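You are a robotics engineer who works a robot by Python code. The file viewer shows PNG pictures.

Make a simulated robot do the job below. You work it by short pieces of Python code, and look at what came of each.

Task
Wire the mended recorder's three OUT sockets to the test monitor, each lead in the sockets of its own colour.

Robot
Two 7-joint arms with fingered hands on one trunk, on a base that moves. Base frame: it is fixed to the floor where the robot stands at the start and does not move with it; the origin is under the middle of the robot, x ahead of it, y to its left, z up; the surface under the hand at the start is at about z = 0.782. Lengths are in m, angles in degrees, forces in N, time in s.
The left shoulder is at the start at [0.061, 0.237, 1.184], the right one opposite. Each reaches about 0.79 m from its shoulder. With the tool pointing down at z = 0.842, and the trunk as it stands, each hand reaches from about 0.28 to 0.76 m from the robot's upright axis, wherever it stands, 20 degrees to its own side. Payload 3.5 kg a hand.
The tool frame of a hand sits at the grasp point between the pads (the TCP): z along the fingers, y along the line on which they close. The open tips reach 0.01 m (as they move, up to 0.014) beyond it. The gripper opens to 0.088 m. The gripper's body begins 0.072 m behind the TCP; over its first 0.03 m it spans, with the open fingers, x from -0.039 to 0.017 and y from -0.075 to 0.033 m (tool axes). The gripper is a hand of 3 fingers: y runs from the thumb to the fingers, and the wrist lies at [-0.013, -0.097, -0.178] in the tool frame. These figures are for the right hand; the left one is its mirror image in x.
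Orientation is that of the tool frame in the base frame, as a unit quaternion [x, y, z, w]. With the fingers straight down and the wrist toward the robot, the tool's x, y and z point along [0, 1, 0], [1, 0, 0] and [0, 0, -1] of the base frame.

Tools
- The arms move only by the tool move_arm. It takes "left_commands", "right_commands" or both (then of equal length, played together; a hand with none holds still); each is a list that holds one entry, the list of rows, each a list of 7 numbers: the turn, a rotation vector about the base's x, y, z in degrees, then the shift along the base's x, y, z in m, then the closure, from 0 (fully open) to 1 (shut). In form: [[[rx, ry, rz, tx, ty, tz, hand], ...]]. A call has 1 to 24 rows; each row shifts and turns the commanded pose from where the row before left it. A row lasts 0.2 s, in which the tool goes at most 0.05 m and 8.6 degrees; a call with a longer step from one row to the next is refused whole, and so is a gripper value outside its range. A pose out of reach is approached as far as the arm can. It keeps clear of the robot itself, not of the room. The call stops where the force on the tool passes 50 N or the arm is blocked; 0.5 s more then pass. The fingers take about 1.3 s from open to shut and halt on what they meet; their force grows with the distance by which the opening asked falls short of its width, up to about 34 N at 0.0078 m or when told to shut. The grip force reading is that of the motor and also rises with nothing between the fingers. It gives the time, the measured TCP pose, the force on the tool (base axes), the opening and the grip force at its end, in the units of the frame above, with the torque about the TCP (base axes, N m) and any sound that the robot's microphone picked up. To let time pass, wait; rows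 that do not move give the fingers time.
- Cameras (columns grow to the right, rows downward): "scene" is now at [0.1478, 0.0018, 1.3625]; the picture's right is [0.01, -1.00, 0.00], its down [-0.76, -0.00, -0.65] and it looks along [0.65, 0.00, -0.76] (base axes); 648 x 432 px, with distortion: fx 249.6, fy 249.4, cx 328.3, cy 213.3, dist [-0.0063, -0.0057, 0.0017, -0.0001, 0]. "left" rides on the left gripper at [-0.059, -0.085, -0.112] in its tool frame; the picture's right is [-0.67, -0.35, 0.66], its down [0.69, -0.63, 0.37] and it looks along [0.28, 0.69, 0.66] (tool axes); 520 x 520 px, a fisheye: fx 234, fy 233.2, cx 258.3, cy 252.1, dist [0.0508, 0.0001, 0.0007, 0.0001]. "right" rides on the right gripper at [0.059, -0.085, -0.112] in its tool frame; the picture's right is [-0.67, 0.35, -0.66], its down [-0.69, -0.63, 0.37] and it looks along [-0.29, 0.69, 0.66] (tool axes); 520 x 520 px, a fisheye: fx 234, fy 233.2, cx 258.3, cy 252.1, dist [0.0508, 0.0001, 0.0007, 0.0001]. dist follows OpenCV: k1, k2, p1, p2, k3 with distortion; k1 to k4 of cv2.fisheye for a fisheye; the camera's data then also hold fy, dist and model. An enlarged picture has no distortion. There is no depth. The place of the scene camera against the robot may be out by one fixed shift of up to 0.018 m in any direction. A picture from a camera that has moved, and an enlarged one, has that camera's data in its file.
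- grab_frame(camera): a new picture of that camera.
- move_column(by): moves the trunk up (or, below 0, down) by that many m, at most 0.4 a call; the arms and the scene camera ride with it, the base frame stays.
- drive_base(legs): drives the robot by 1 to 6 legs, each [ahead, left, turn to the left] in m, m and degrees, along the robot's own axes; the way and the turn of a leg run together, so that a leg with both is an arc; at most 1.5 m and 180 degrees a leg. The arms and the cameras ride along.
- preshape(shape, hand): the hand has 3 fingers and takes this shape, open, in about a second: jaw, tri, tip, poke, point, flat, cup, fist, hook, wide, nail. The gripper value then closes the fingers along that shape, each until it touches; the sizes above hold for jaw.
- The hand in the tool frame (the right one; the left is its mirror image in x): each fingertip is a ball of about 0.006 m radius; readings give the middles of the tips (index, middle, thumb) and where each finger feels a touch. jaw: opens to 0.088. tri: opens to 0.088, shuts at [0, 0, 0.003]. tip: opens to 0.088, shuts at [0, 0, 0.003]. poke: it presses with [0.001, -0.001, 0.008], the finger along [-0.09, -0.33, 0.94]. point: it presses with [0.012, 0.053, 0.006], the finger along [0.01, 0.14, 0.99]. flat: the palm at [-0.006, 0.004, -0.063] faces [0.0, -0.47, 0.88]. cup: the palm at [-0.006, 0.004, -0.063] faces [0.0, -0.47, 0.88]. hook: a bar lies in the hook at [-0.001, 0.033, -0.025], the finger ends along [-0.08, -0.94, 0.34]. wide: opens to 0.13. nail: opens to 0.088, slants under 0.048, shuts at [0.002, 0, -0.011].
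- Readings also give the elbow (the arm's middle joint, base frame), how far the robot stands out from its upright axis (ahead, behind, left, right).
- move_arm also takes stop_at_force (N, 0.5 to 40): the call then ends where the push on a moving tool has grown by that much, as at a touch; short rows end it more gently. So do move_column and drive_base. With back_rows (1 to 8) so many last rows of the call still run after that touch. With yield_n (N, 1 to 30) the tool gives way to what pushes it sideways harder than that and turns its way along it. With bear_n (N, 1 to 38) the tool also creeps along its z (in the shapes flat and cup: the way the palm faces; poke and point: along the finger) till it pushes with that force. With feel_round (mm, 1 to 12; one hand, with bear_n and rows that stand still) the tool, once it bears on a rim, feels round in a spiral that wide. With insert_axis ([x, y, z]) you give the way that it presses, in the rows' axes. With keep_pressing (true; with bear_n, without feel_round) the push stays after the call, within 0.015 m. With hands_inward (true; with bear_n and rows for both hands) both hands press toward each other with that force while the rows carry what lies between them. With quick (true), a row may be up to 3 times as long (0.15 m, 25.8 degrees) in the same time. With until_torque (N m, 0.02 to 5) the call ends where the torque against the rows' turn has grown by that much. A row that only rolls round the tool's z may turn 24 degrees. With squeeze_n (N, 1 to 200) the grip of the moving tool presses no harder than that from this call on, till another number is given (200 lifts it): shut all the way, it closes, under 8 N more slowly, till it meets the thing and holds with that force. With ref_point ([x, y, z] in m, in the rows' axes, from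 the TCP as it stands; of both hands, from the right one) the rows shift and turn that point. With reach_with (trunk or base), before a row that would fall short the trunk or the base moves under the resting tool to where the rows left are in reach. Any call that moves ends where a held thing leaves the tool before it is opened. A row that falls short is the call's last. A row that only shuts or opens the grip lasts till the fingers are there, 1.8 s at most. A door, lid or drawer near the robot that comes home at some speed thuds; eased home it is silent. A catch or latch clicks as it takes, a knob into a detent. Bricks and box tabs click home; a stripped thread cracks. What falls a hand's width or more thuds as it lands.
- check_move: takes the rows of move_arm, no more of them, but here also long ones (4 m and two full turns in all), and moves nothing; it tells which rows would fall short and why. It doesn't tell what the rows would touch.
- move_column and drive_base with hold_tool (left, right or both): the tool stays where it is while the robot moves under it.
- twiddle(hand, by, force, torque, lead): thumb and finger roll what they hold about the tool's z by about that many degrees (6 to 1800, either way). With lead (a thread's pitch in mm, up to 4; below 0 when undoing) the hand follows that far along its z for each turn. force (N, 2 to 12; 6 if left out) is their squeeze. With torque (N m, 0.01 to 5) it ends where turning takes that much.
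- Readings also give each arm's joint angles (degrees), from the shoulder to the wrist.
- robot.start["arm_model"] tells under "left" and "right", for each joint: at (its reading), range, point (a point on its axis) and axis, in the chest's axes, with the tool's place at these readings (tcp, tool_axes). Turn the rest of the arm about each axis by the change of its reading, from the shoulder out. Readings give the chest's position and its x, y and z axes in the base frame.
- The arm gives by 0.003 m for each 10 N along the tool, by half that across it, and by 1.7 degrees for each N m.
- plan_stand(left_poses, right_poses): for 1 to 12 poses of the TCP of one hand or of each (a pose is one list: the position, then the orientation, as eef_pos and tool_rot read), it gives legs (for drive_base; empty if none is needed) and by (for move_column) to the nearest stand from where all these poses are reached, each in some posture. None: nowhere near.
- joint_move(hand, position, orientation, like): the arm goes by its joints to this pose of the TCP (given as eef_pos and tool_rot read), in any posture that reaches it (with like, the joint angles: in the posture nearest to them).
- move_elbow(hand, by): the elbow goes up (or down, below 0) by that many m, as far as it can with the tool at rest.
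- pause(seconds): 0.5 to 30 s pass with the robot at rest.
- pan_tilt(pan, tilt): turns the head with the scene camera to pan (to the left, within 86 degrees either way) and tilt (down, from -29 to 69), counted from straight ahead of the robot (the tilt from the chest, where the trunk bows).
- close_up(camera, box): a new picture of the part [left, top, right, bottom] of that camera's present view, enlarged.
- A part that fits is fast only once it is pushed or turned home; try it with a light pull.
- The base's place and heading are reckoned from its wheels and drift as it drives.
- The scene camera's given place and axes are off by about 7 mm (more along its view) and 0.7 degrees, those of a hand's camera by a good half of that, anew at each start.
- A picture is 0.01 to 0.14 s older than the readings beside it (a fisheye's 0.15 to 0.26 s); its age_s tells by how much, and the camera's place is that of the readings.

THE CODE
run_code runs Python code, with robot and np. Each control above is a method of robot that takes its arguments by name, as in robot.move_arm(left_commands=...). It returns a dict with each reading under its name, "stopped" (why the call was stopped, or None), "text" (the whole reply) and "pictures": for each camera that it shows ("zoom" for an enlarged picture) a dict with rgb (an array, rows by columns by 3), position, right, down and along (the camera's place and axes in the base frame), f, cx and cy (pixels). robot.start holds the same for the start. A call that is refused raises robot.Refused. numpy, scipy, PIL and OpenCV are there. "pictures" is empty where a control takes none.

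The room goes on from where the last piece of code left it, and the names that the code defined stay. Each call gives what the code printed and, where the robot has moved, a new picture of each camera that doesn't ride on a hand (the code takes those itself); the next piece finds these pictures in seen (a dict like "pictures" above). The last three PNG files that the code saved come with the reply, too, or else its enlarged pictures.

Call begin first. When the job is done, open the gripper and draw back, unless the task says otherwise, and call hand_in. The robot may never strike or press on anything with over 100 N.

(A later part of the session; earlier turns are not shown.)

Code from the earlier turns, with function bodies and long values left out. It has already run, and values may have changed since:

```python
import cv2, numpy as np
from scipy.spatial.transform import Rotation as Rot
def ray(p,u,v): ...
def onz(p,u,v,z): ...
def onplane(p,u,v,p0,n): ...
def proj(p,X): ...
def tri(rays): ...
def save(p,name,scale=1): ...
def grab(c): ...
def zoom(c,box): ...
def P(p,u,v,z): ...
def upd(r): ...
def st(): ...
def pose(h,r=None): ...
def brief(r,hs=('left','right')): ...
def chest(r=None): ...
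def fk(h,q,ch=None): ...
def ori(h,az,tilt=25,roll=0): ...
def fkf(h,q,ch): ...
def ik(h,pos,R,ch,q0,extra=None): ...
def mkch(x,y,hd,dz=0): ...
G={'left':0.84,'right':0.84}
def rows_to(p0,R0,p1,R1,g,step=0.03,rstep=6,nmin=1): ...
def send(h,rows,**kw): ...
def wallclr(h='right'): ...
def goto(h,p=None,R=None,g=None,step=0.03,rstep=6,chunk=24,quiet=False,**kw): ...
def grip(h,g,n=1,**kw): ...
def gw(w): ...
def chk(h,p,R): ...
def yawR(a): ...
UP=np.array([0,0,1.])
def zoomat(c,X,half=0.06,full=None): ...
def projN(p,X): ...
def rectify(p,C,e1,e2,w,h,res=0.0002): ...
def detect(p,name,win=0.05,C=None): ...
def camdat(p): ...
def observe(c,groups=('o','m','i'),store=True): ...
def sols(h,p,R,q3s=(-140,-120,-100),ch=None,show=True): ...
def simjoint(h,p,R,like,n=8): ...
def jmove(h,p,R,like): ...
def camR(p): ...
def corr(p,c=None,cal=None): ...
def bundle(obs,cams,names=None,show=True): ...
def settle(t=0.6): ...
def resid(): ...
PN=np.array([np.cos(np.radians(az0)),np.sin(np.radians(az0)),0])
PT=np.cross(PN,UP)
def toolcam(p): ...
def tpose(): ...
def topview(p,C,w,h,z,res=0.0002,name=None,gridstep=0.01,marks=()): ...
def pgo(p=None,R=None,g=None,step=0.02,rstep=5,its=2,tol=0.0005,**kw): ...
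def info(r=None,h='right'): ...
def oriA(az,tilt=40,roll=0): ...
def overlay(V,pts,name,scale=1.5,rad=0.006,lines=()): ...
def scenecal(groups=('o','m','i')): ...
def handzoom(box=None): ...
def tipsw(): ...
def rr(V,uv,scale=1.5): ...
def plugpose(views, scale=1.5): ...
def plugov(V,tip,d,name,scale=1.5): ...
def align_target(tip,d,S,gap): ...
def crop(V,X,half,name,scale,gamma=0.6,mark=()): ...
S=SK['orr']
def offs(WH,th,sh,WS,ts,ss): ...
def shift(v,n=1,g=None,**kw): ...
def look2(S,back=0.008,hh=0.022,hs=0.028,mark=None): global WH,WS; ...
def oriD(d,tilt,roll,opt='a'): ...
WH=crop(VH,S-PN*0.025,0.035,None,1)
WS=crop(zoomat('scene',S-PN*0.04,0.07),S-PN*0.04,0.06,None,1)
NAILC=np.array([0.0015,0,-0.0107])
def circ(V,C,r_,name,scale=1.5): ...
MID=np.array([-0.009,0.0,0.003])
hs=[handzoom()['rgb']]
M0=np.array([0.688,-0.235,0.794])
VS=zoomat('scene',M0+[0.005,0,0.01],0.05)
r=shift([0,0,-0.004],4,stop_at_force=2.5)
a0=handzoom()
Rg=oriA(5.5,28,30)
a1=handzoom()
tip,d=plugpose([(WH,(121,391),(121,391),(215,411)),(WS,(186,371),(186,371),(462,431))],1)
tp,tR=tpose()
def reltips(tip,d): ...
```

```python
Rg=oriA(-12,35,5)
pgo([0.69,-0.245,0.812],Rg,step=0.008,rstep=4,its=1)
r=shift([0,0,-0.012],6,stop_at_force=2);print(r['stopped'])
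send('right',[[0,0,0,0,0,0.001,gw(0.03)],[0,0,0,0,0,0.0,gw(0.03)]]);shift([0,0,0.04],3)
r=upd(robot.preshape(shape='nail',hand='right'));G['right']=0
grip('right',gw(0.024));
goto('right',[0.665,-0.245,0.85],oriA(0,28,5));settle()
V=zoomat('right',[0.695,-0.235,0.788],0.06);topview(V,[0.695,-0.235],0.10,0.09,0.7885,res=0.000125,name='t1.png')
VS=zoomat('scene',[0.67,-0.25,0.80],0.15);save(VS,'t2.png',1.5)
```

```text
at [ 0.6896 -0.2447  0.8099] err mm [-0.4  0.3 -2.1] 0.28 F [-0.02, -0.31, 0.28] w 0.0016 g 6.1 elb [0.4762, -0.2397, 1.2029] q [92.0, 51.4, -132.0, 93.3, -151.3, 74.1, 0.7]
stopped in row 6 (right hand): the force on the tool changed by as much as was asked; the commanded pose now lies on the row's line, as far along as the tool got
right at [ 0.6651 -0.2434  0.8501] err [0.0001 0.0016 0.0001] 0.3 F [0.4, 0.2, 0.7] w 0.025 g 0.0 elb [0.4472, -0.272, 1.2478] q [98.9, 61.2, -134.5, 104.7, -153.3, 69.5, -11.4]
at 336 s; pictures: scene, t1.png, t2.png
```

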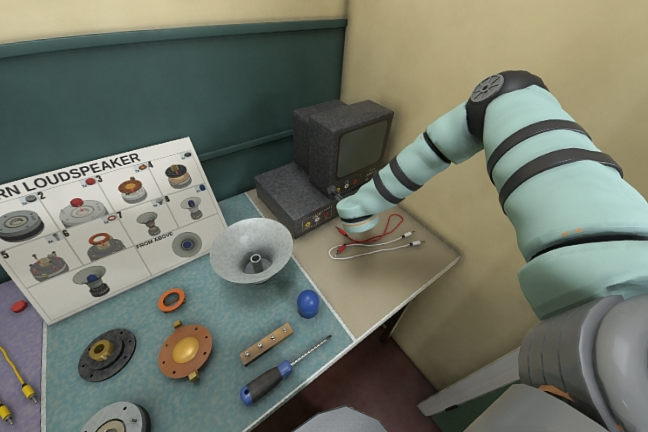

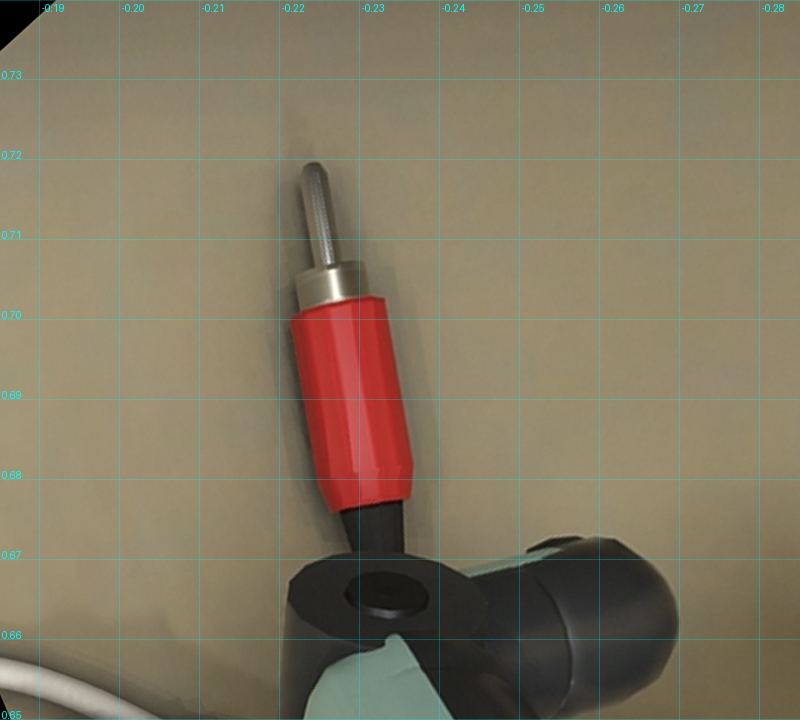

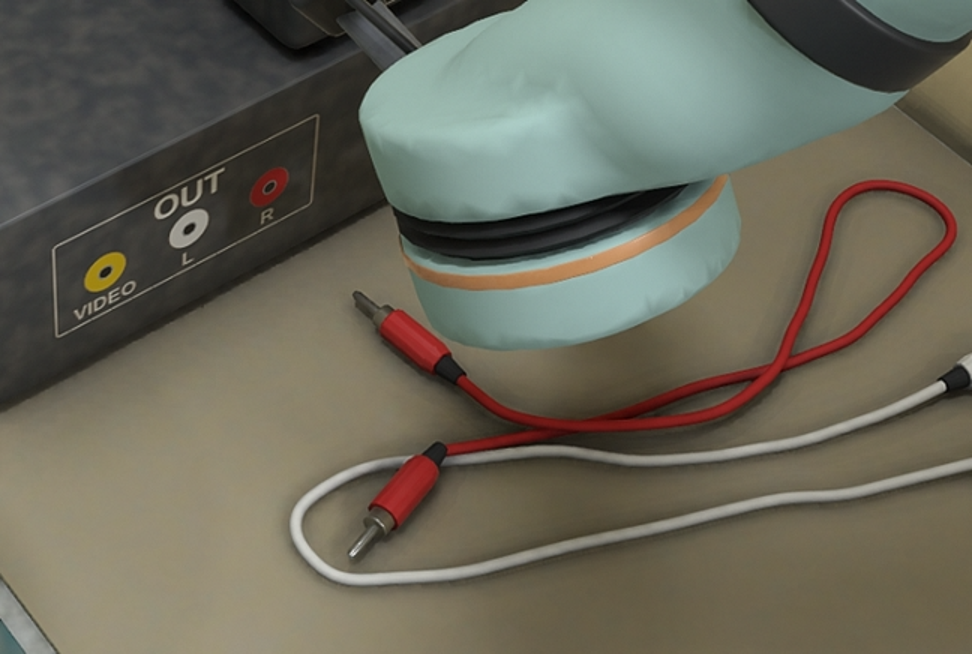

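```python
def azv(az): return np.array([np.cos(np.radians(az)),np.sin(np.radians(az)),0])
ptip=np.array([0.7197,-0.2242,0.788]);pd=azv(9.4);gp=ptip-pd*0.030
Rg=oriA(9.4,28,2)
pgo(gp+[0,0,0.02]-Rg.apply(NAILC),Rg,step=0.01,its=1)
pgo(gp+[0,0,0.009]-Rg.apply(NAILC),Rg,step=0.006,tol=0.0008)
r=shift([0,0,-0.012],12,stop_at_force=3);print(r['stopped']);settle();info();print(tipsw())
a0=handzoom()
r=grip('right',1.0,squeeze_n=5);settle();info();print(tipsw());a1=handzoom()
shift([0,0,0.016],2);settle();info();a2=handzoom()
settle(4);info();a3=handzoom()
save(np.vstack([np.hstack([a0['rgb'],a1['rgb']]),np.hstack([a2['rgb'],a3['rgb']])]),'t1.png')
```

```text
at [ 0.6928 -0.2267  0.7984] err mm [-0.9  1.5  0.5] 0.31 F [0.12, -0.07, -0.1] w 0.025 g 0.0 elb [0.473, -0.2484, 1.1998] q [90.9, 52.6, -133.2, 94.2, -159.2, 65.1, -11.0]
at [ 0.6939 -0.2285  0.7868] err mm [ 0.2 -0.4 -0. ] 0.45 F [-0.15, 0.34, -0.05] w 0.025 g 0.0 elb [0.4737, -0.2453, 1.191] q [89.1, 51.6, -132.8, 92.2, -159.8, 64.1, -10.6]
stopped in row 11 (right hand): the force on the tool changed by as much as was asked; the commanded pose now lies on the row's line, as far along as the tool got
right_eef_pos: [0.6927, -0.2273, 0.7785]
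right_tool_rot: [0.967, 0.079, 0.239, -0.035]
right_wrist_force: [0.7, 0.2, 2.5]
right_mean force: [-0.19, -0.04, 2.56]
right_moment: [-0.03, 0.01, 0.03]
right_width: 0.0244
right_grip_force: 0.2
right_fingertips: [[0.0015, 0.0179, -0.011], [-0.0082, -0.0033, -0.0397], [0.002, -0.0191, -0.0119]]
right_touch: [[-0.0028, 0.0154, -0.006], -, -]
right_joint angles: [87.9, 51.0, -132.6, 91.1, -160.2, 63.8, -10.2]
right_elbow: [0.4727, -0.2464, 1.1873]
[[ 0.6932 -0.2476  0.7887]
 [ 0.668  -0.231   0.8102]
 [ 0.6869 -0.2111  0.7908]]
right_eef_pos: [0.6927, -0.2272, 0.778]
right_tool_rot: [0.967, 0.079, 0.238, -0.035]
right_wrist_force: [-0.8, 1.1, 0.0]
right_mean force: [-0.05, 0.07, 0.21]
right_moment: [0.0, -0.04, 0.03]
right_width: 0.0076
right_grip_force: 2.7
right_fingertips: [[0.003, 0.0077, -0.0112], [-0.0071, -0.0025, -0.0438], [0.002, -0.0114, -0.0116]]
right_touch: [[0.0027, 0.0032, -0.0111], -, [0.0017, -0.0067, -0.0119]]
right_joint angles: [87.8, 51.0, -132.6, 91.1, -160.3, 63.8, -10.1]
right_elbow: [0.4727, -0.2464, 1.1873]
[[ 0.6927 -0.2373  0.7893]
 [ 0.6673 -0.232   0.8138]
 [ 0.6884 -0.2186  0.7898]]
right_eef_pos: [0.6926, -0.2277, 0.795]
right_tool_rot: [0.967, 0.079, 0.238, -0.035]
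right_wrist_force: [-0.2, -0.5, -0.3]
right_mean force: [0.21, 0.16, -0.37]
right_moment: [-0.02, 0.0, 0.03]
right_width: 0.0076
right_grip_force: 3.1
right_fingertips: [[0.003, 0.0077, -0.0112], [-0.0071, -0.0025, -0.0438], [0.002, -0.0114, -0.0116]]
right_touch: [[0.0031, 0.0046, -0.0111], -, [0.0017, -0.0072, -0.0118]]
right_joint angles: [90.1, 52.7, -132.9, 93.6, -159.7, 64.6, -11.3]
right_elbow: [0.4725, -0.2513, 1.2]
right_eef_pos: [0.6927, -0.2277, 0.7949]
right_tool_rot: [0.967, 0.079, 0.238, -0.035]
right_wrist_force: [-0.4, 0.7, -0.8]
right_mean force: [0.03, -0.03, -0.25]
right_moment: [-0.01, -0.01, -0.01]
right_width: 0.0076
right_grip_force: 3.0
right_fingertips: [[0.003, 0.0077, -0.0112], [-0.0071, -0.0025, -0.0438], [0.002, -0.0114, -0.0116]]
right_touch: [[0.0025, 0.0045, -0.011], -, [0.0021, -0.0072, -0.0126]]
right_joint angles: [90.1, 52.7, -132.9, 93.6, -159.7, 64.6, -11.3]
right_elbow: [0.4725, -0.2513, 1.2]
at 352 s; pictures: scene, t1.png
```

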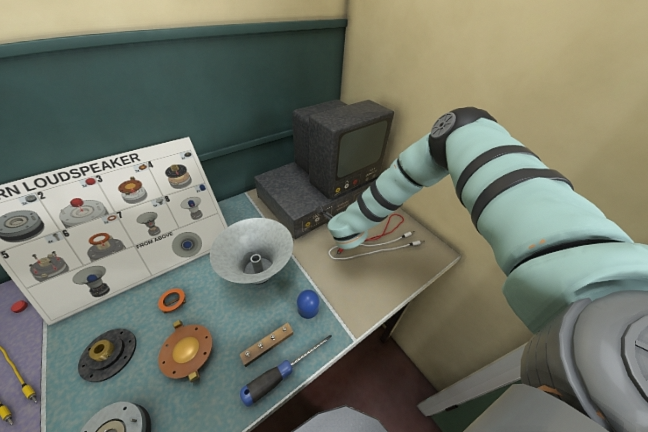

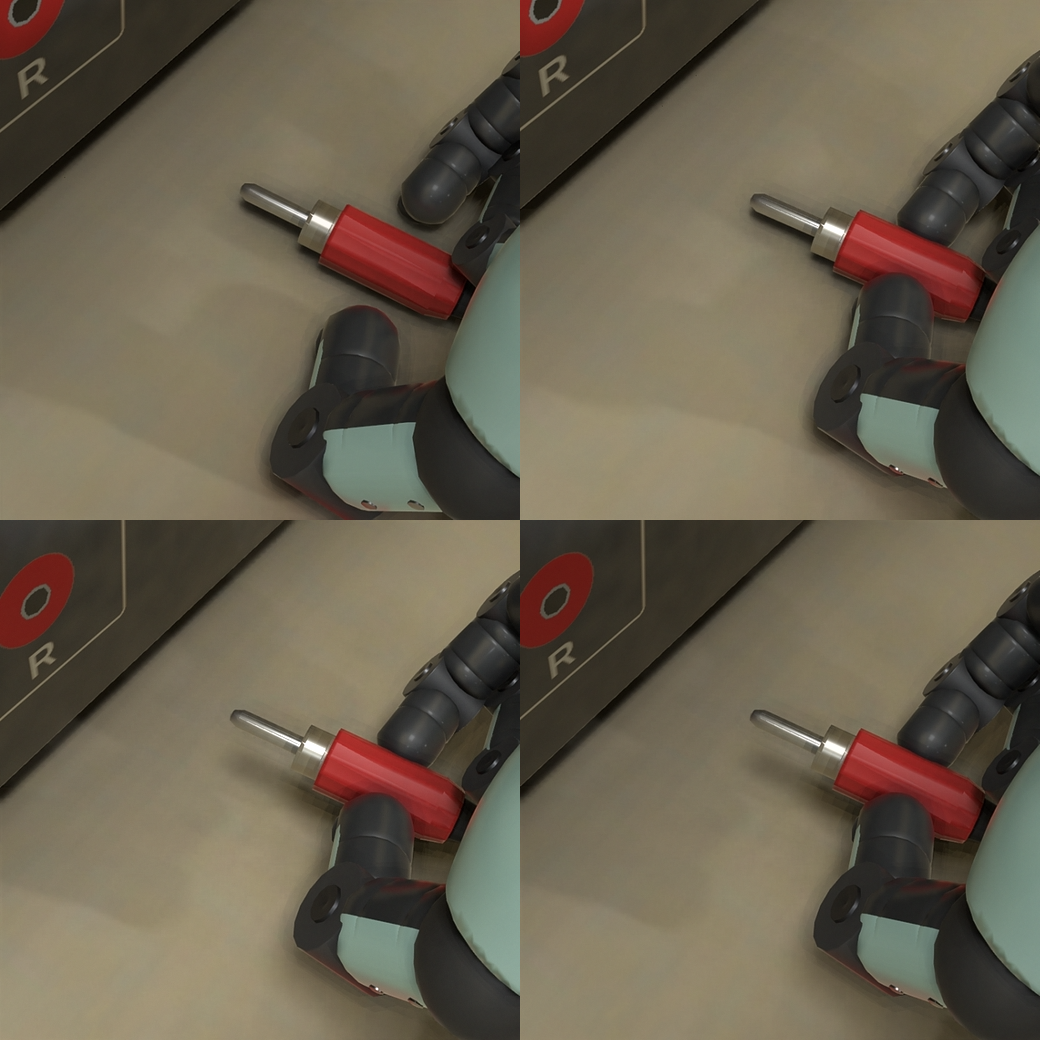

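```python
grip('right',1.0,squeeze_n=9);settle(3);info();a0=handzoom()
settle(3);a1=handzoom()
Rg=oriA(5.5,28,28)
pgo(S-PN*0.045-Rg.apply(NAILC),Rg,step=0.006,rstep=3,its=1);info()
a2=handzoom()
save(np.hstack([h['rgb'][130:450,150:520] for h in (a0,a1,a2)]),'t3.png')
look2(S,0.03,0.035,0.05)
```

```text
right_eef_pos: [0.6926, -0.2277, 0.7949]
right_tool_rot: [0.967, 0.079, 0.238, -0.035]
right_wrist_force: [-0.3, -0.7, -0.3]
right_mean force: [0.01, -0.03, -0.15]
right_moment: [-0.01, 0.01, -0.02]
right_width: 0.0061
right_grip_force: 4.1
right_fingertips: [[0.0032, 0.0082, -0.0097], [-0.0078, -0.0027, -0.0463], [0.0031, -0.012, -0.0118]]
right_touch: [[0.0033, 0.0045, -0.0108], -, [0.003, -0.0071, -0.011]]
right_joint angles: [90.1, 52.7, -132.9, 93.6, -159.7, 64.6, -11.3]
right_elbow: [0.4725, -0.2513, 1.2]
at [ 0.7056 -0.2026  0.816 ] err mm [-0.1  1.4  0.4] 0.14 F [0.1, -0.31, 0.09] w 0.0055 g 4.1 elb [0.437, -0.2914, 1.2117] q [88.5, 63.5, -122.3, 91.8, -132.5, 39.8, -20.0]
right_eef_pos: [0.7048, -0.2029, 0.8173]
right_tool_rot: [0.943, -0.012, 0.225, -0.244]
right_wrist_force: [0.0, -0.8, 0.5]
right_mean force: [0.1, -0.31, 0.09]
right_moment: [0.03, -0.02, 0.02]
right_width: 0.0055
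right_grip_force: 4.1
right_fingertips: [[0.003, 0.0074, -0.0112], [-0.0078, -0.0027, -0.0463], [0.0015, -0.0123, -0.0108]]
right_touch: [[0.003, 0.0028, -0.01], -, [0.0019, -0.0077, -0.0111]]
right_joint angles: [88.5, 63.5, -122.3, 91.8, -132.5, 39.8, -20.0]
right_elbow: [0.437, -0.2914, 1.2117]
at 362 s; pictures: scene, t3.png, t1.png, t2.png
```

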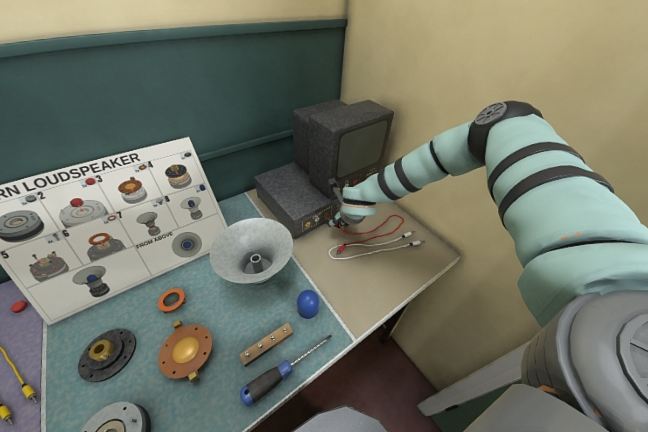

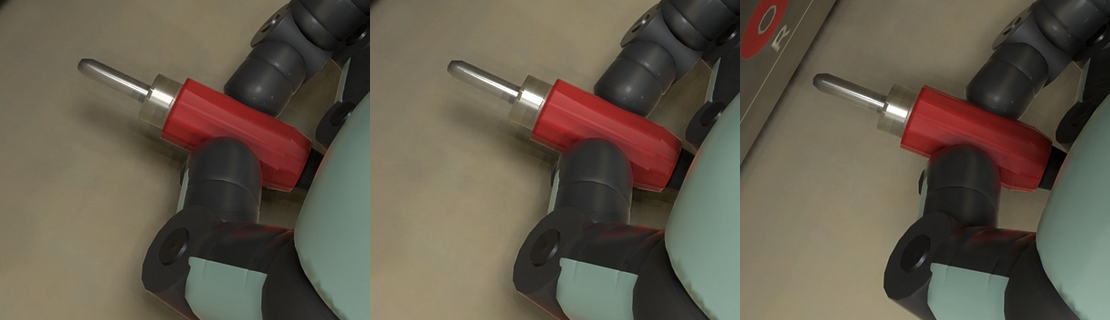

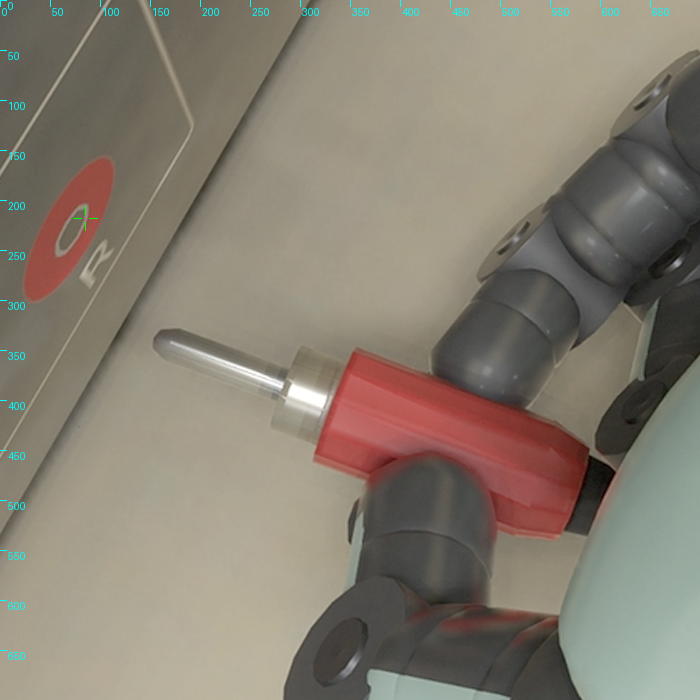

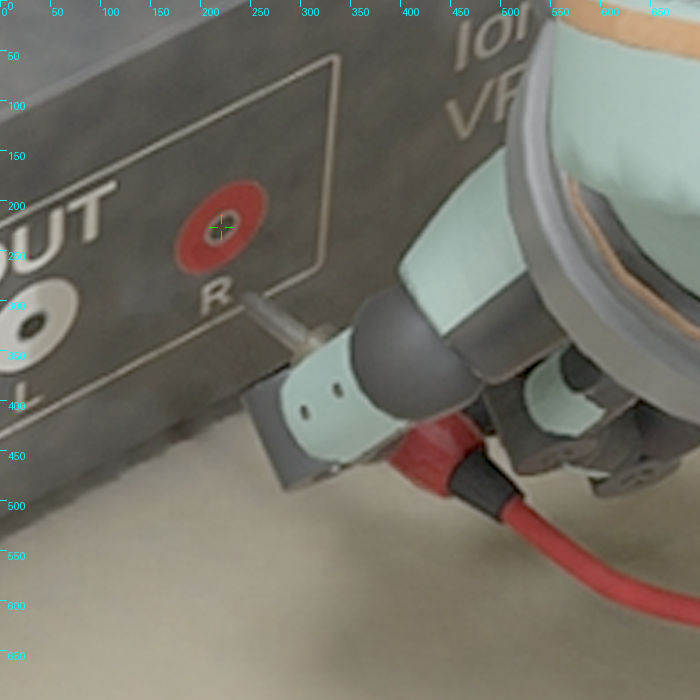

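```python
def fixview(W,uv,S):
    o,dd=rr(W,uv,1);v=S-o;e=v-dd*(v@dd);W=dict(W);W['position']=np.array(W['position'])+e;return W
def measure(S,sh,th,ah,ss,ts,as_):
    H=fixview(WH,sh,S);Sx=fixview(WS,ss,S)
    tip,d=plugpose([(H,th,th,ah),(Sx,ts,ts,as_)],1)
    o=tip-S;print('tip-socket mm: axial %.1f right %.1f up %.1f'%(o@PN*1000,o@PT*1000,o[2]*1000))
    tp,tR=toolcam(H);print('in tool: tip',tR.inv().apply(tip-tp),'d',tR.inv().apply(d),'mid',tR.inv().apply(tip-d*0.03-tp))
    return tip,d,tp,tR
def alignmove(tip,d,tp,tR,S,gap,gain=1.0,step=0.004,rstep=2.5,**kw):
    ax=np.cross(d,PN);s_=np.linalg.norm(ax);Rr=Rot.from_rotvec(ax/max(s_,1e-9)*np.arctan2(s_,d@PN)*gain)
    p1=S-PN*gap+Rr.apply(tp-tip)
    r=send('right',rows_to(tp,tR,p1,Rr*tR,G['right'],step,rstep),**kw);print(r['stopped']);settle();print(st()['right_joint angles'],st()['right_width'],st()['right_grip_force'],st()['right_mean force'])
m=measure(S,(72,230),(153,339),(573,492),(221,227),(241,294),(512,509))
alignmove(*m,S,0.005)
look2(S,0.02,0.032,0.04)
```

```text
tip [ 0.734  -0.1999  0.8251] [0.0001, 0.0001] az 12.2 el 1.6 plane angle 28.0
tip-socket mm: axial -12.7 right -6.2 up 0.5
in tool: tip [ 0.0291 -0.0056  0.0073] d [ 0.8626 -0.1135  0.4931] mid [ 0.0032 -0.0022 -0.0075]
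None
[89.3, 61.1, -121.9, 89.3, -128.0, 44.5, -19.3] 0.0064 3.7 [0.24, 0.42, -0.31]
at 364 s; pictures: scene, t1.png, t2.png
```

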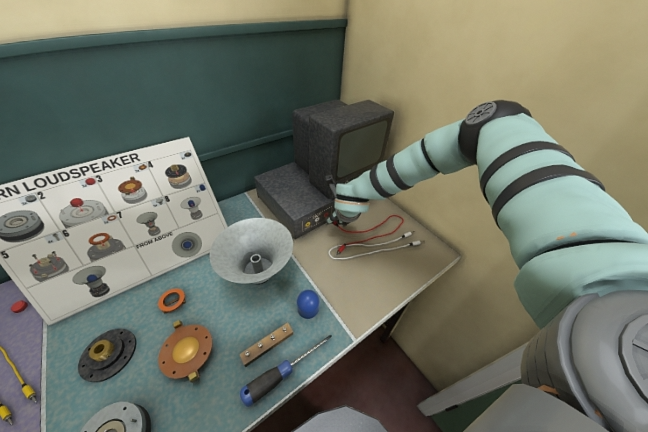

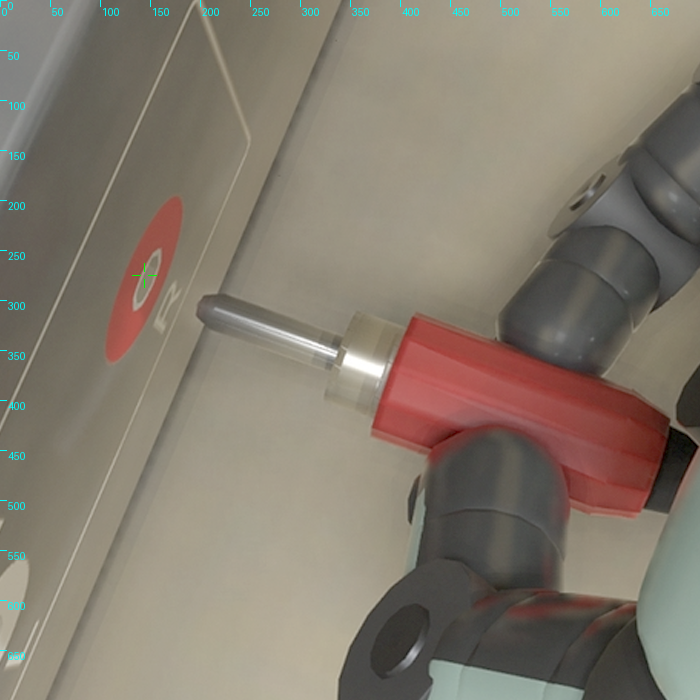

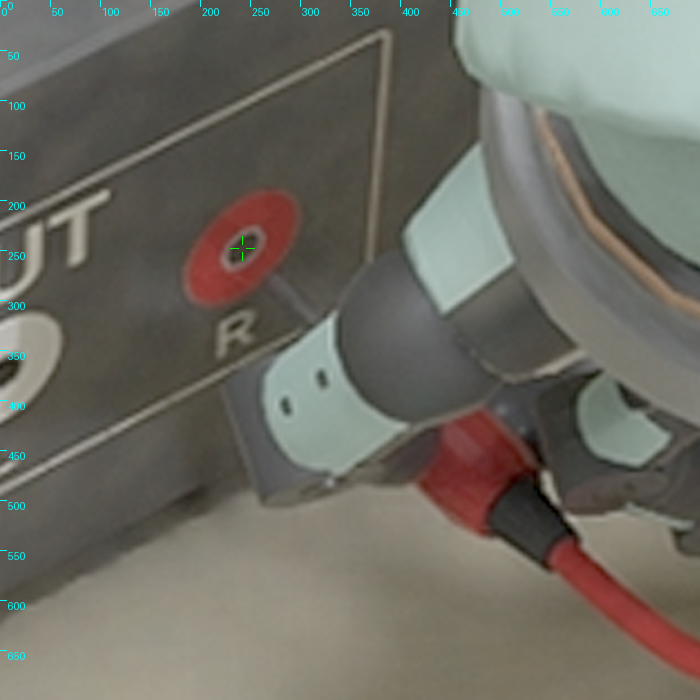

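```python
m=measure(S,(146,279),(197,305),(655,466),(242,248),(270,275),(564,554))
o=m[0]-S;lat=o-PN*(o@PN)
p_a=tpose()[0]
def moved(): print('moved ax,right,up',((tpose()[0]-p_a)@np.array([PN,PT,UP]).T*1000).round(1),'F ax,right,up',(np.array(st().get('right_mean force',st()['right_wrist_force']))@np.array([PN,PT,UP]).T).round(1),'w',st()['right_width'],'g',st()['right_grip_force'])
shift(PN*0.002-lat,2);settle();moved()
r=shift(PN*0.008,8,stop_at_force=6);print(r['stopped']);settle();moved()
look2(S,0.02,0.032,0.04)
```

```text
tip [ 0.7418 -0.2048  0.8251] [0.0003, 0.0003] az 6.2 el 0.9 plane angle 26.0
tip-socket mm: axial -5.5 right -0.5 up 0.5
in tool: tip [ 0.0288 -0.0057  0.0068] d [ 0.8645 -0.1321  0.485 ] mid [ 0.0029 -0.0018 -0.0077]
moved ax,right,up [ 2.4  1.8 -1.7] F ax,right,up [ 0.4 -0.  -0.1] w 0.0059 g 3.9
None
moved ax,right,up [10.4  0.4  1.2] F ax,right,up [-1.8 -0.3 -0.2] w 0.006 g 7.4
at 368 s; pictures: scene, t1.png, t2.png
```

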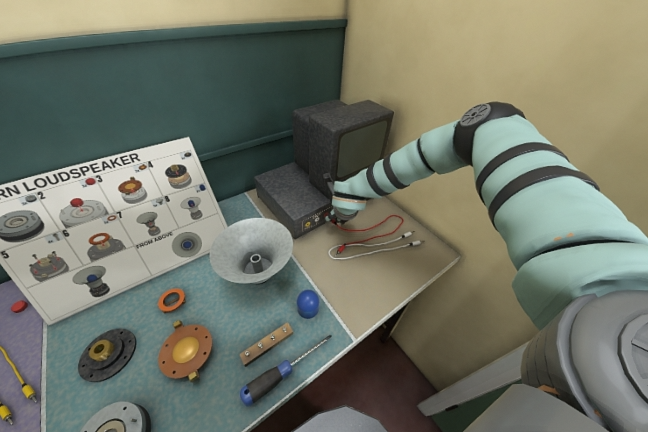

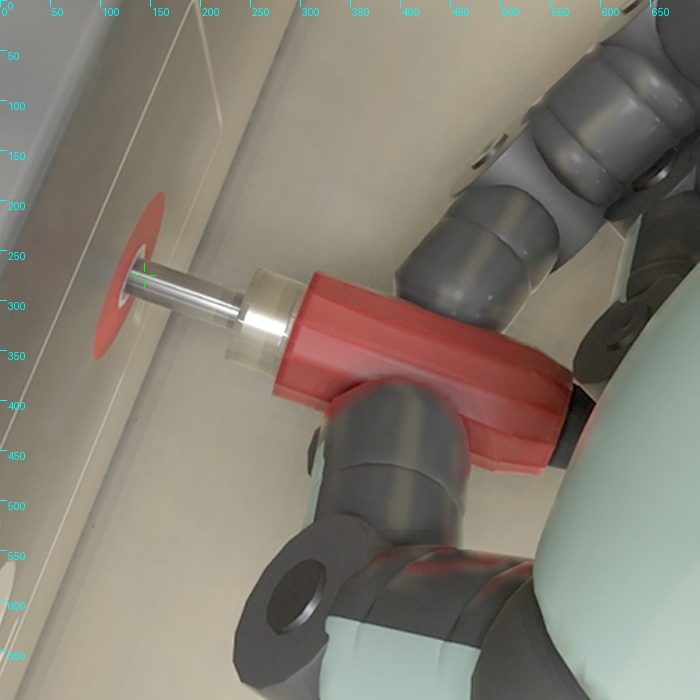

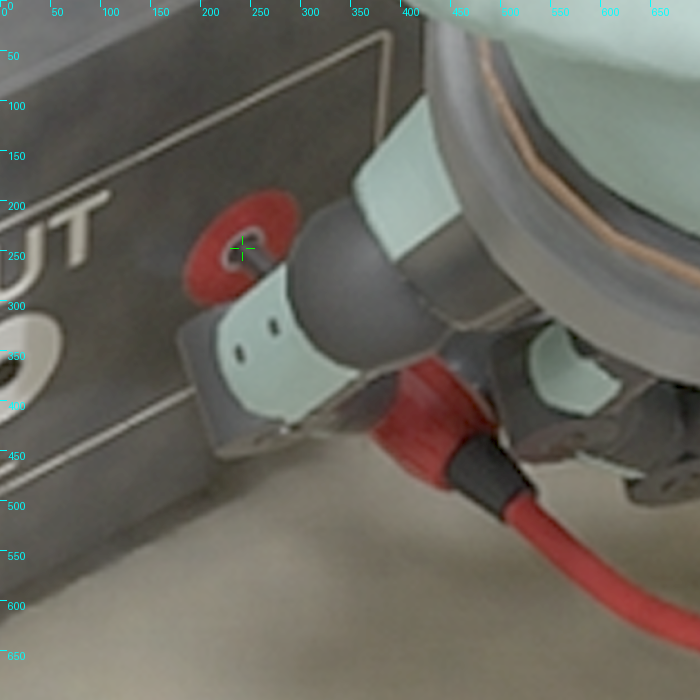

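```python
for i in range(3):
    r=shift(PN*0.003,2,stop_at_force=10);print(r['stopped']);settle(0.5);moved()
    if r['stopped']: break
info()
look2(S,0.02,0.032,0.04)
```

```text
None
moved ax,right,up [13.1  0.3 -0.3] F ax,right,up [-4.3 -0.2 -0. ] w 0.0051 g 9.4
None
moved ax,right,up [14.9  2.2 -0.3] F ax,right,up [-4.6 -0.8  0.8] w 0.0053 g 9.0
None
moved ax,right,up [17.5  1.1  0.3] F ax,right,up [-8.  -0.3  0.6] w 0.0054 g 8.9
right_eef_pos: [0.7284, -0.2036, 0.8161]
right_tool_rot: [0.944, -0.071, 0.226, -0.229]
right_wrist_force: [-8.0, -0.5, 0.8]
right_mean force: [-8.01, -0.49, 0.58]
right_moment: [0.03, -0.13, 0.0]
right_width: 0.0054
right_grip_force: 8.9
right_fingertips: [[0.0029, 0.0074, -0.01], [-0.0072, -0.0021, -0.0488], [0.0012, -0.0118, -0.0114]]
right_touch: [[0.0018, 0.0042, -0.0102], -, [0.003, -0.008, -0.0088]]
right_joint angles: [88.6, 58.6, -121.0, 84.2, -123.5, 43.8, -23.5]
right_elbow: [0.4556, -0.2712, 1.2021]
at 372 s; pictures: scene, t1.png, t2.png
```

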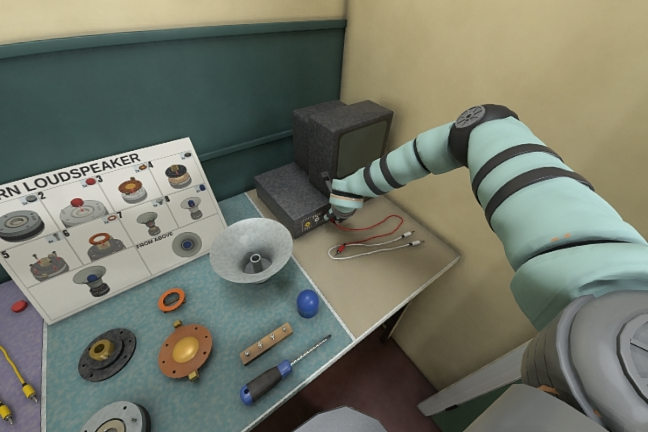

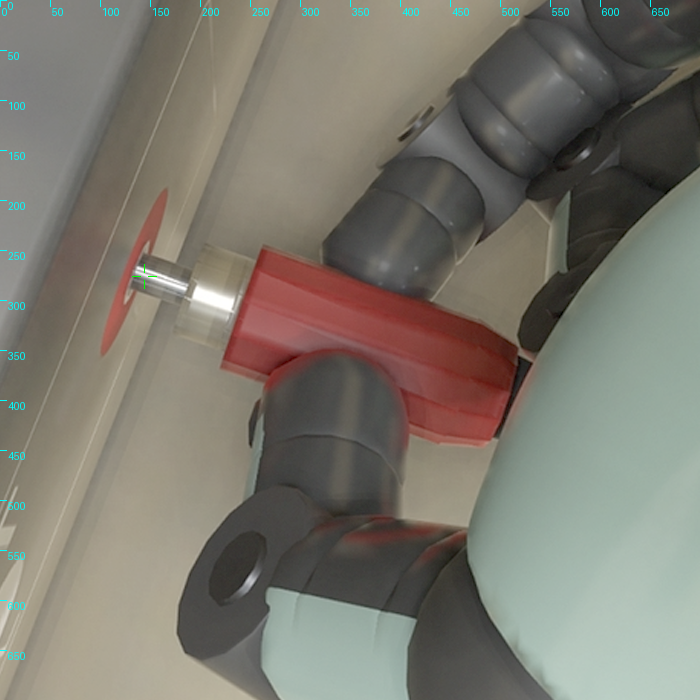

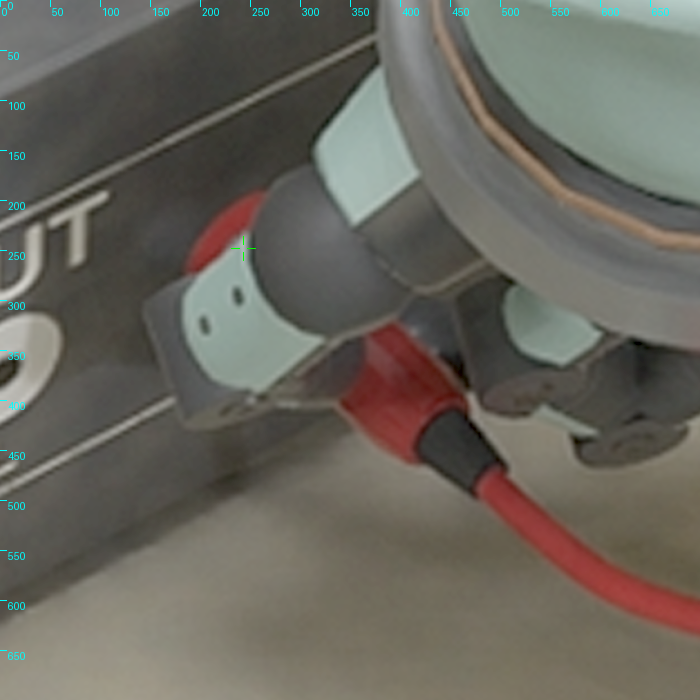

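```python
for i in range(3):
    r=shift(PN*0.003,2,stop_at_force=8,squeeze_n=14);print(r['stopped'],[l for l in r['text'].split('\n') if 'sound' in l or 'click' in l]);settle(0.5);moved()
    f=-np.array(st()['right_mean force'])@PN
    if r['stopped'] or f>13: break
info()
look2(S,0.012,0.025,0.04)
```

```text
None []
moved ax,right,up [19.3  0.5 -0.4] F ax,right,up [-12.9  -1.6   0.4] w 0.0058 g 14.1
None []
moved ax,right,up [23.1  0.5  0.6] F ax,right,up [-12.2  -2.4  -0.1] w 0.0057 g 13.6
None []
moved ax,right,up [25.5  0.6 -0.6] F ax,right,up [-11.6  -3.4  -0.6] w 0.0057 g 14.3
right_eef_pos: [0.7374, -0.203, 0.8163]
right_tool_rot: [0.944, -0.071, 0.226, -0.228]
right_wrist_force: [-11.7, 1.6, -0.2]
right_mean force: [-11.86, 2.25, -0.55]
right_moment: [-0.03, -0.13, -0.01]
right_width: 0.0057
right_grip_force: 14.3
right_fingertips: [[0.0054, 0.0063, -0.0106], [-0.0072, -0.0021, -0.0488], [0.0008, -0.0106, -0.0132]]
right_touch: [[0.0037, 0.0027, -0.0103], -, [0.002, -0.0075, -0.0112]]
right_joint angles: [88.2, 57.3, -120.4, 81.5, -121.2, 43.6, -25.8]
right_elbow: [0.457, -0.2634, 1.2007]
at 376 s; pictures: scene, t1.png, t2.png
```

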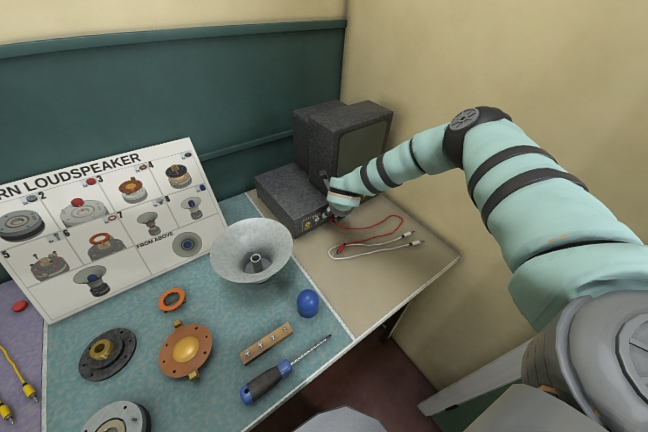

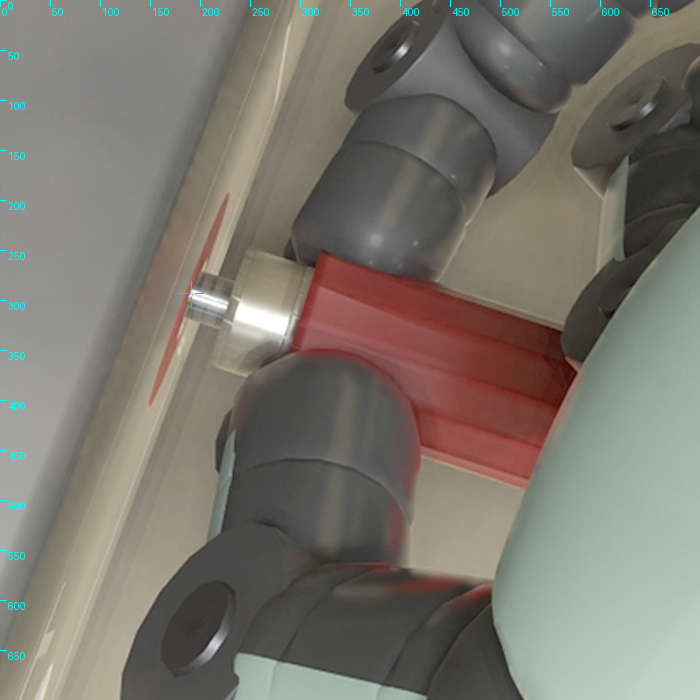

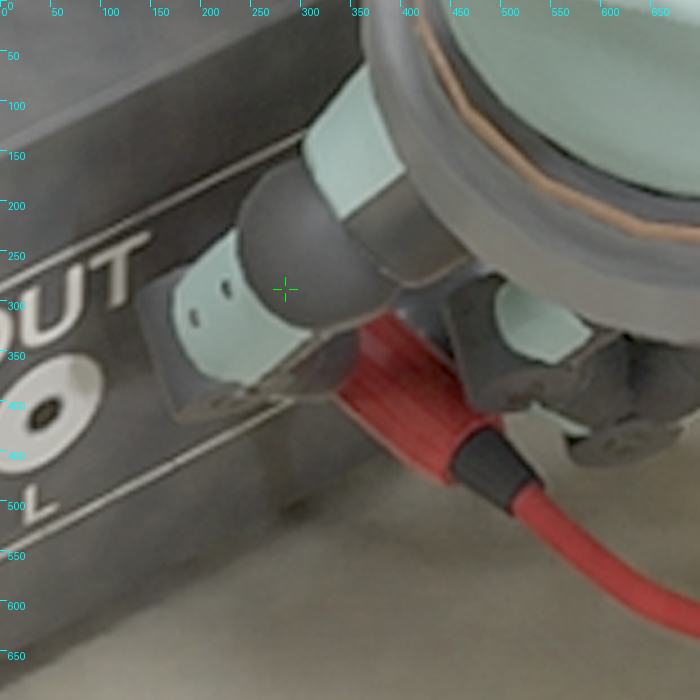

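```python
shift(-PN*0.002,1);grip('right',gw(0.022),squeeze_n=6);settle();moved()
shift(-PN*0.026,5);settle();moved();info()
look2(S,0.025,0.035,0.04)
```

```text
moved ax,right,up [22.1  0.6  1.2] F ax,right,up [-1.3  0.8  3.8] w 0.0212 g 0.0
moved ax,right,up [ 0.8  1.9 -0.1] F ax,right,up [-0.1  0.1 -0. ] w 0.0213 g 0.1
right_eef_pos: [0.7124, -0.2066, 0.8171]
right_tool_rot: [0.944, -0.071, 0.225, -0.229]
right_wrist_force: [0.3, -0.2, 0.1]
right_mean force: [-0.12, -0.09, -0.03]
right_moment: [-0.04, 0.01, -0.01]
right_width: 0.0213
right_grip_force: 0.1
right_fingertips: [[0.002, 0.0166, -0.0103], [-0.0078, -0.0028, -0.0393], [0.0025, -0.0168, -0.0115]]
right_joint angles: [88.8, 61.3, -121.4, 89.0, -127.9, 44.6, -20.0]
right_elbow: [0.4438, -0.2811, 1.2085]
at 382 s; pictures: scene, t1.png, t2.png
```

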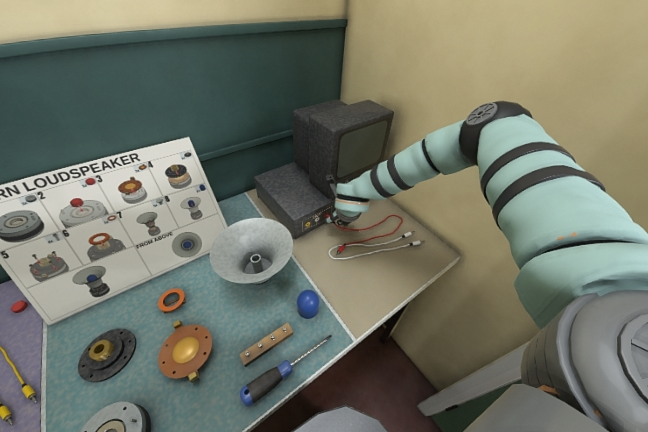

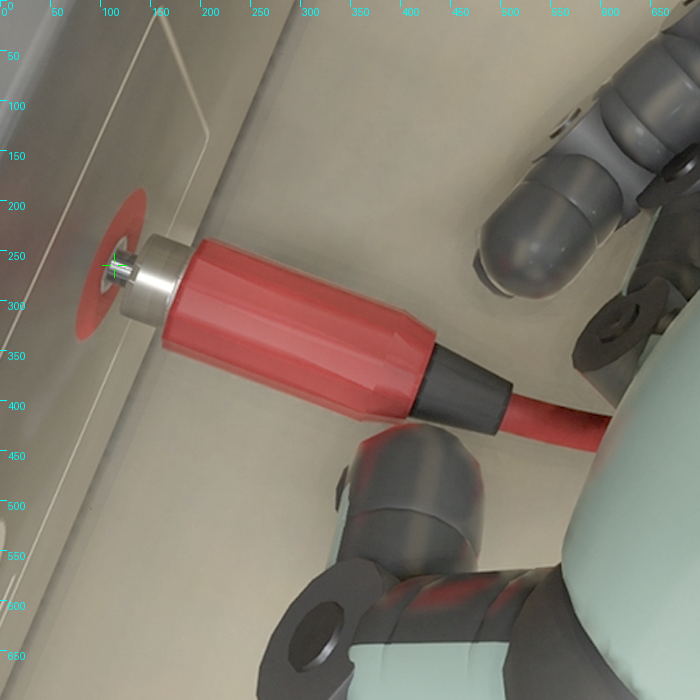

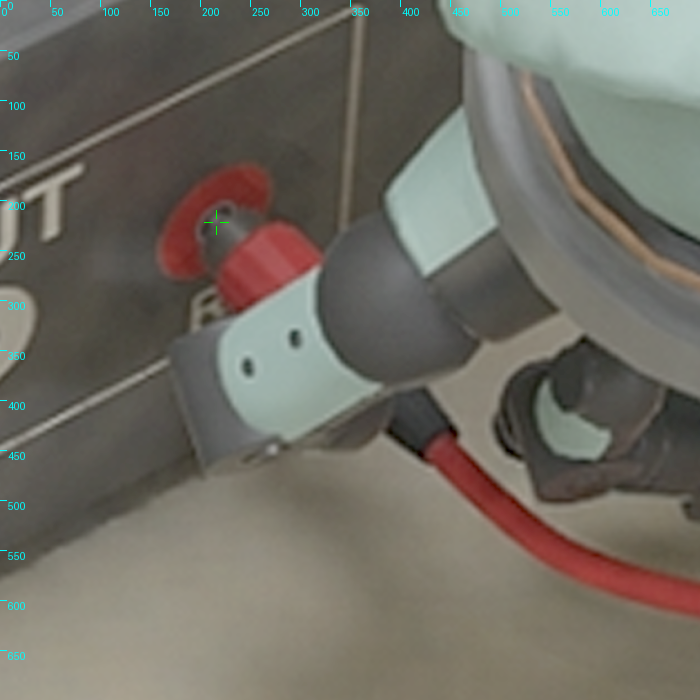

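```python
H=fixview(WH,(112,266),S);Sx=fixview(WS,(216,222),S)
_,d=plugpose([(H,(112,266),(112,266),(503,409)),(Sx,(216,222),(216,222),(443,448))],1)
tp,tR=toolcam(H)
gp=S-d*0.0385;Rg=oriA(5.5,28,28)
send('right',rows_to(tp,tR,gp-Rg.apply([0.002,-0.001,-0.0107]),Rg,G['right'],0.003,2.5));settle()
T=tipsw();print((T[0]+T[2])/2-gp)
look2(S,0.025,0.035,0.04,mark=[S,gp])
```

```text
tip [ 0.7473 -0.2048  0.8247] [0.0, 0.0] az 5.5 el 1.9 plane angle 26.0
[-0.0004 -0.0005  0.0017]
at 383 s; pictures: scene, t1.png, t2.png
```

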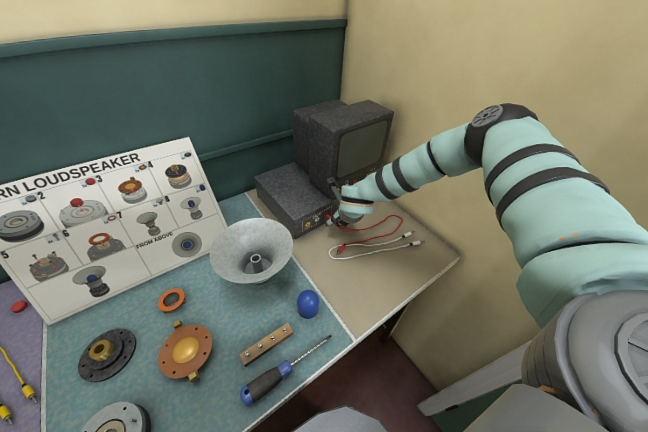

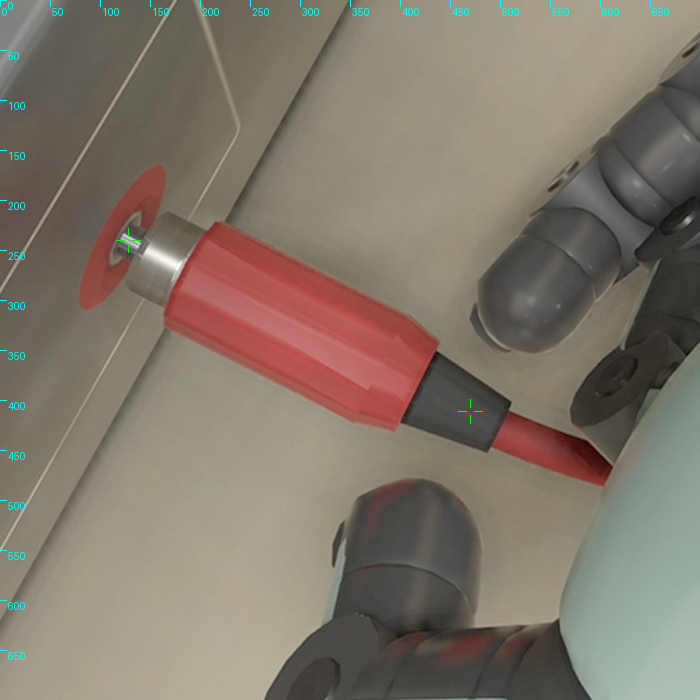

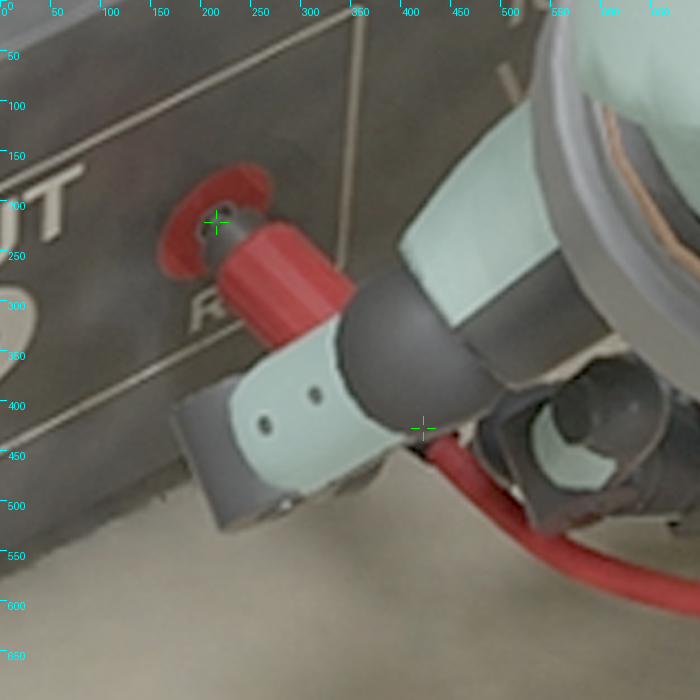

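```python
shift([0,0,-0.0012]);grip('right',1.0,squeeze_n=10);settle();info()
p_a=tpose()[0]
hs=[]
def gapimg(S):
    return crop(zoomat('right',S-PN*0.02,0.03),S-PN*0.02,0.028,None,1)['rgb'][::2,::2]
hs.append(gapimg(S))
def sounds(r): return [l for l in r['text'].split('\n') if 'sound' in l or 'click' in l or 'heard' in l]
for i in range(5):
    r=shift(PN*0.002,1,squeeze_n=16);print(r['stopped'],sounds(r));settle(0.5);moved();hs.append(gapimg(S))
    f=-np.array(st()['right_mean force'])@PN
    if r['stopped'] or f>17: break
info()
save(np.hstack(hs),'t3.png')
look2(S,0.02,0.03,0.04)
```

```text
right_eef_pos: [0.7103, -0.202, 0.8129]
right_tool_rot: [0.943, -0.016, 0.222, -0.247]
right_wrist_force: [-0.7, 0.9, 0.4]
right_mean force: [-1.05, 0.35, -0.03]
right_moment: [0.04, -0.02, 0.0]
right_width: 0.0001
right_grip_force: 4.9
right_fingertips: [[0.0043, 0.0029, -0.0101], [-0.0089, -0.0024, -0.0476], [0.0026, -0.0091, -0.0119]]
right_touch: [[0.006, -0.0001, -0.0124], -, [0.0042, -0.0051, -0.0142]]
right_joint angles: [87.5, 62.6, -121.1, 89.6, -130.3, 39.7, -22.1]
right_elbow: [0.4421, -0.2867, 1.2026]
None []
moved ax,right,up [ 2.8 -1.  -1.5] F ax,right,up [-1.8 -1.9 -0.1] w 0.0001 g 16.4
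None []
moved ax,right,up [ 2.2 -1.6 -0.5] F ax,right,up [-4.4 -3.   0.2] w 0.0001 g 16.0
None []
moved ax,right,up [ 3.4 -2.5 -0.8] F ax,right,up [-6.6 -3.4 -0.1] w 0.0001 g 15.6
None []
moved ax,right,up [ 6.5 -1.3 -1.7] F ax,right,up [-8.6 -4.6  0.2] w 0.0001 g 16.1
None []
moved ax,right,up [ 6.6 -2.2 -1.9] F ax,right,up [-8.3 -5.3  0.2] w 0.0001 g 16.1
right_eef_pos: [0.7178, -0.2014, 0.8111]
right_tool_rot: [0.943, -0.015, 0.222, -0.246]
right_wrist_force: [-8.4, 4.8, 0.3]
right_mean force: [-8.8, 4.46, 0.21]
right_moment: [-0.04, -0.1, -0.11]
right_width: 0.0001
right_grip_force: 16.1
right_fingertips: [[0.0042, -0.0004, -0.0113], [-0.0078, -0.0018, -0.0492], [0.0008, -0.0065, -0.0125]]
right_joint angles: [87.1, 61.1, -120.7, 87.2, -128.2, 39.2, -23.7]
right_elbow: [0.446, -0.2798, 1.2043]
at 392 s; pictures: scene, t1.png, t2.png
```

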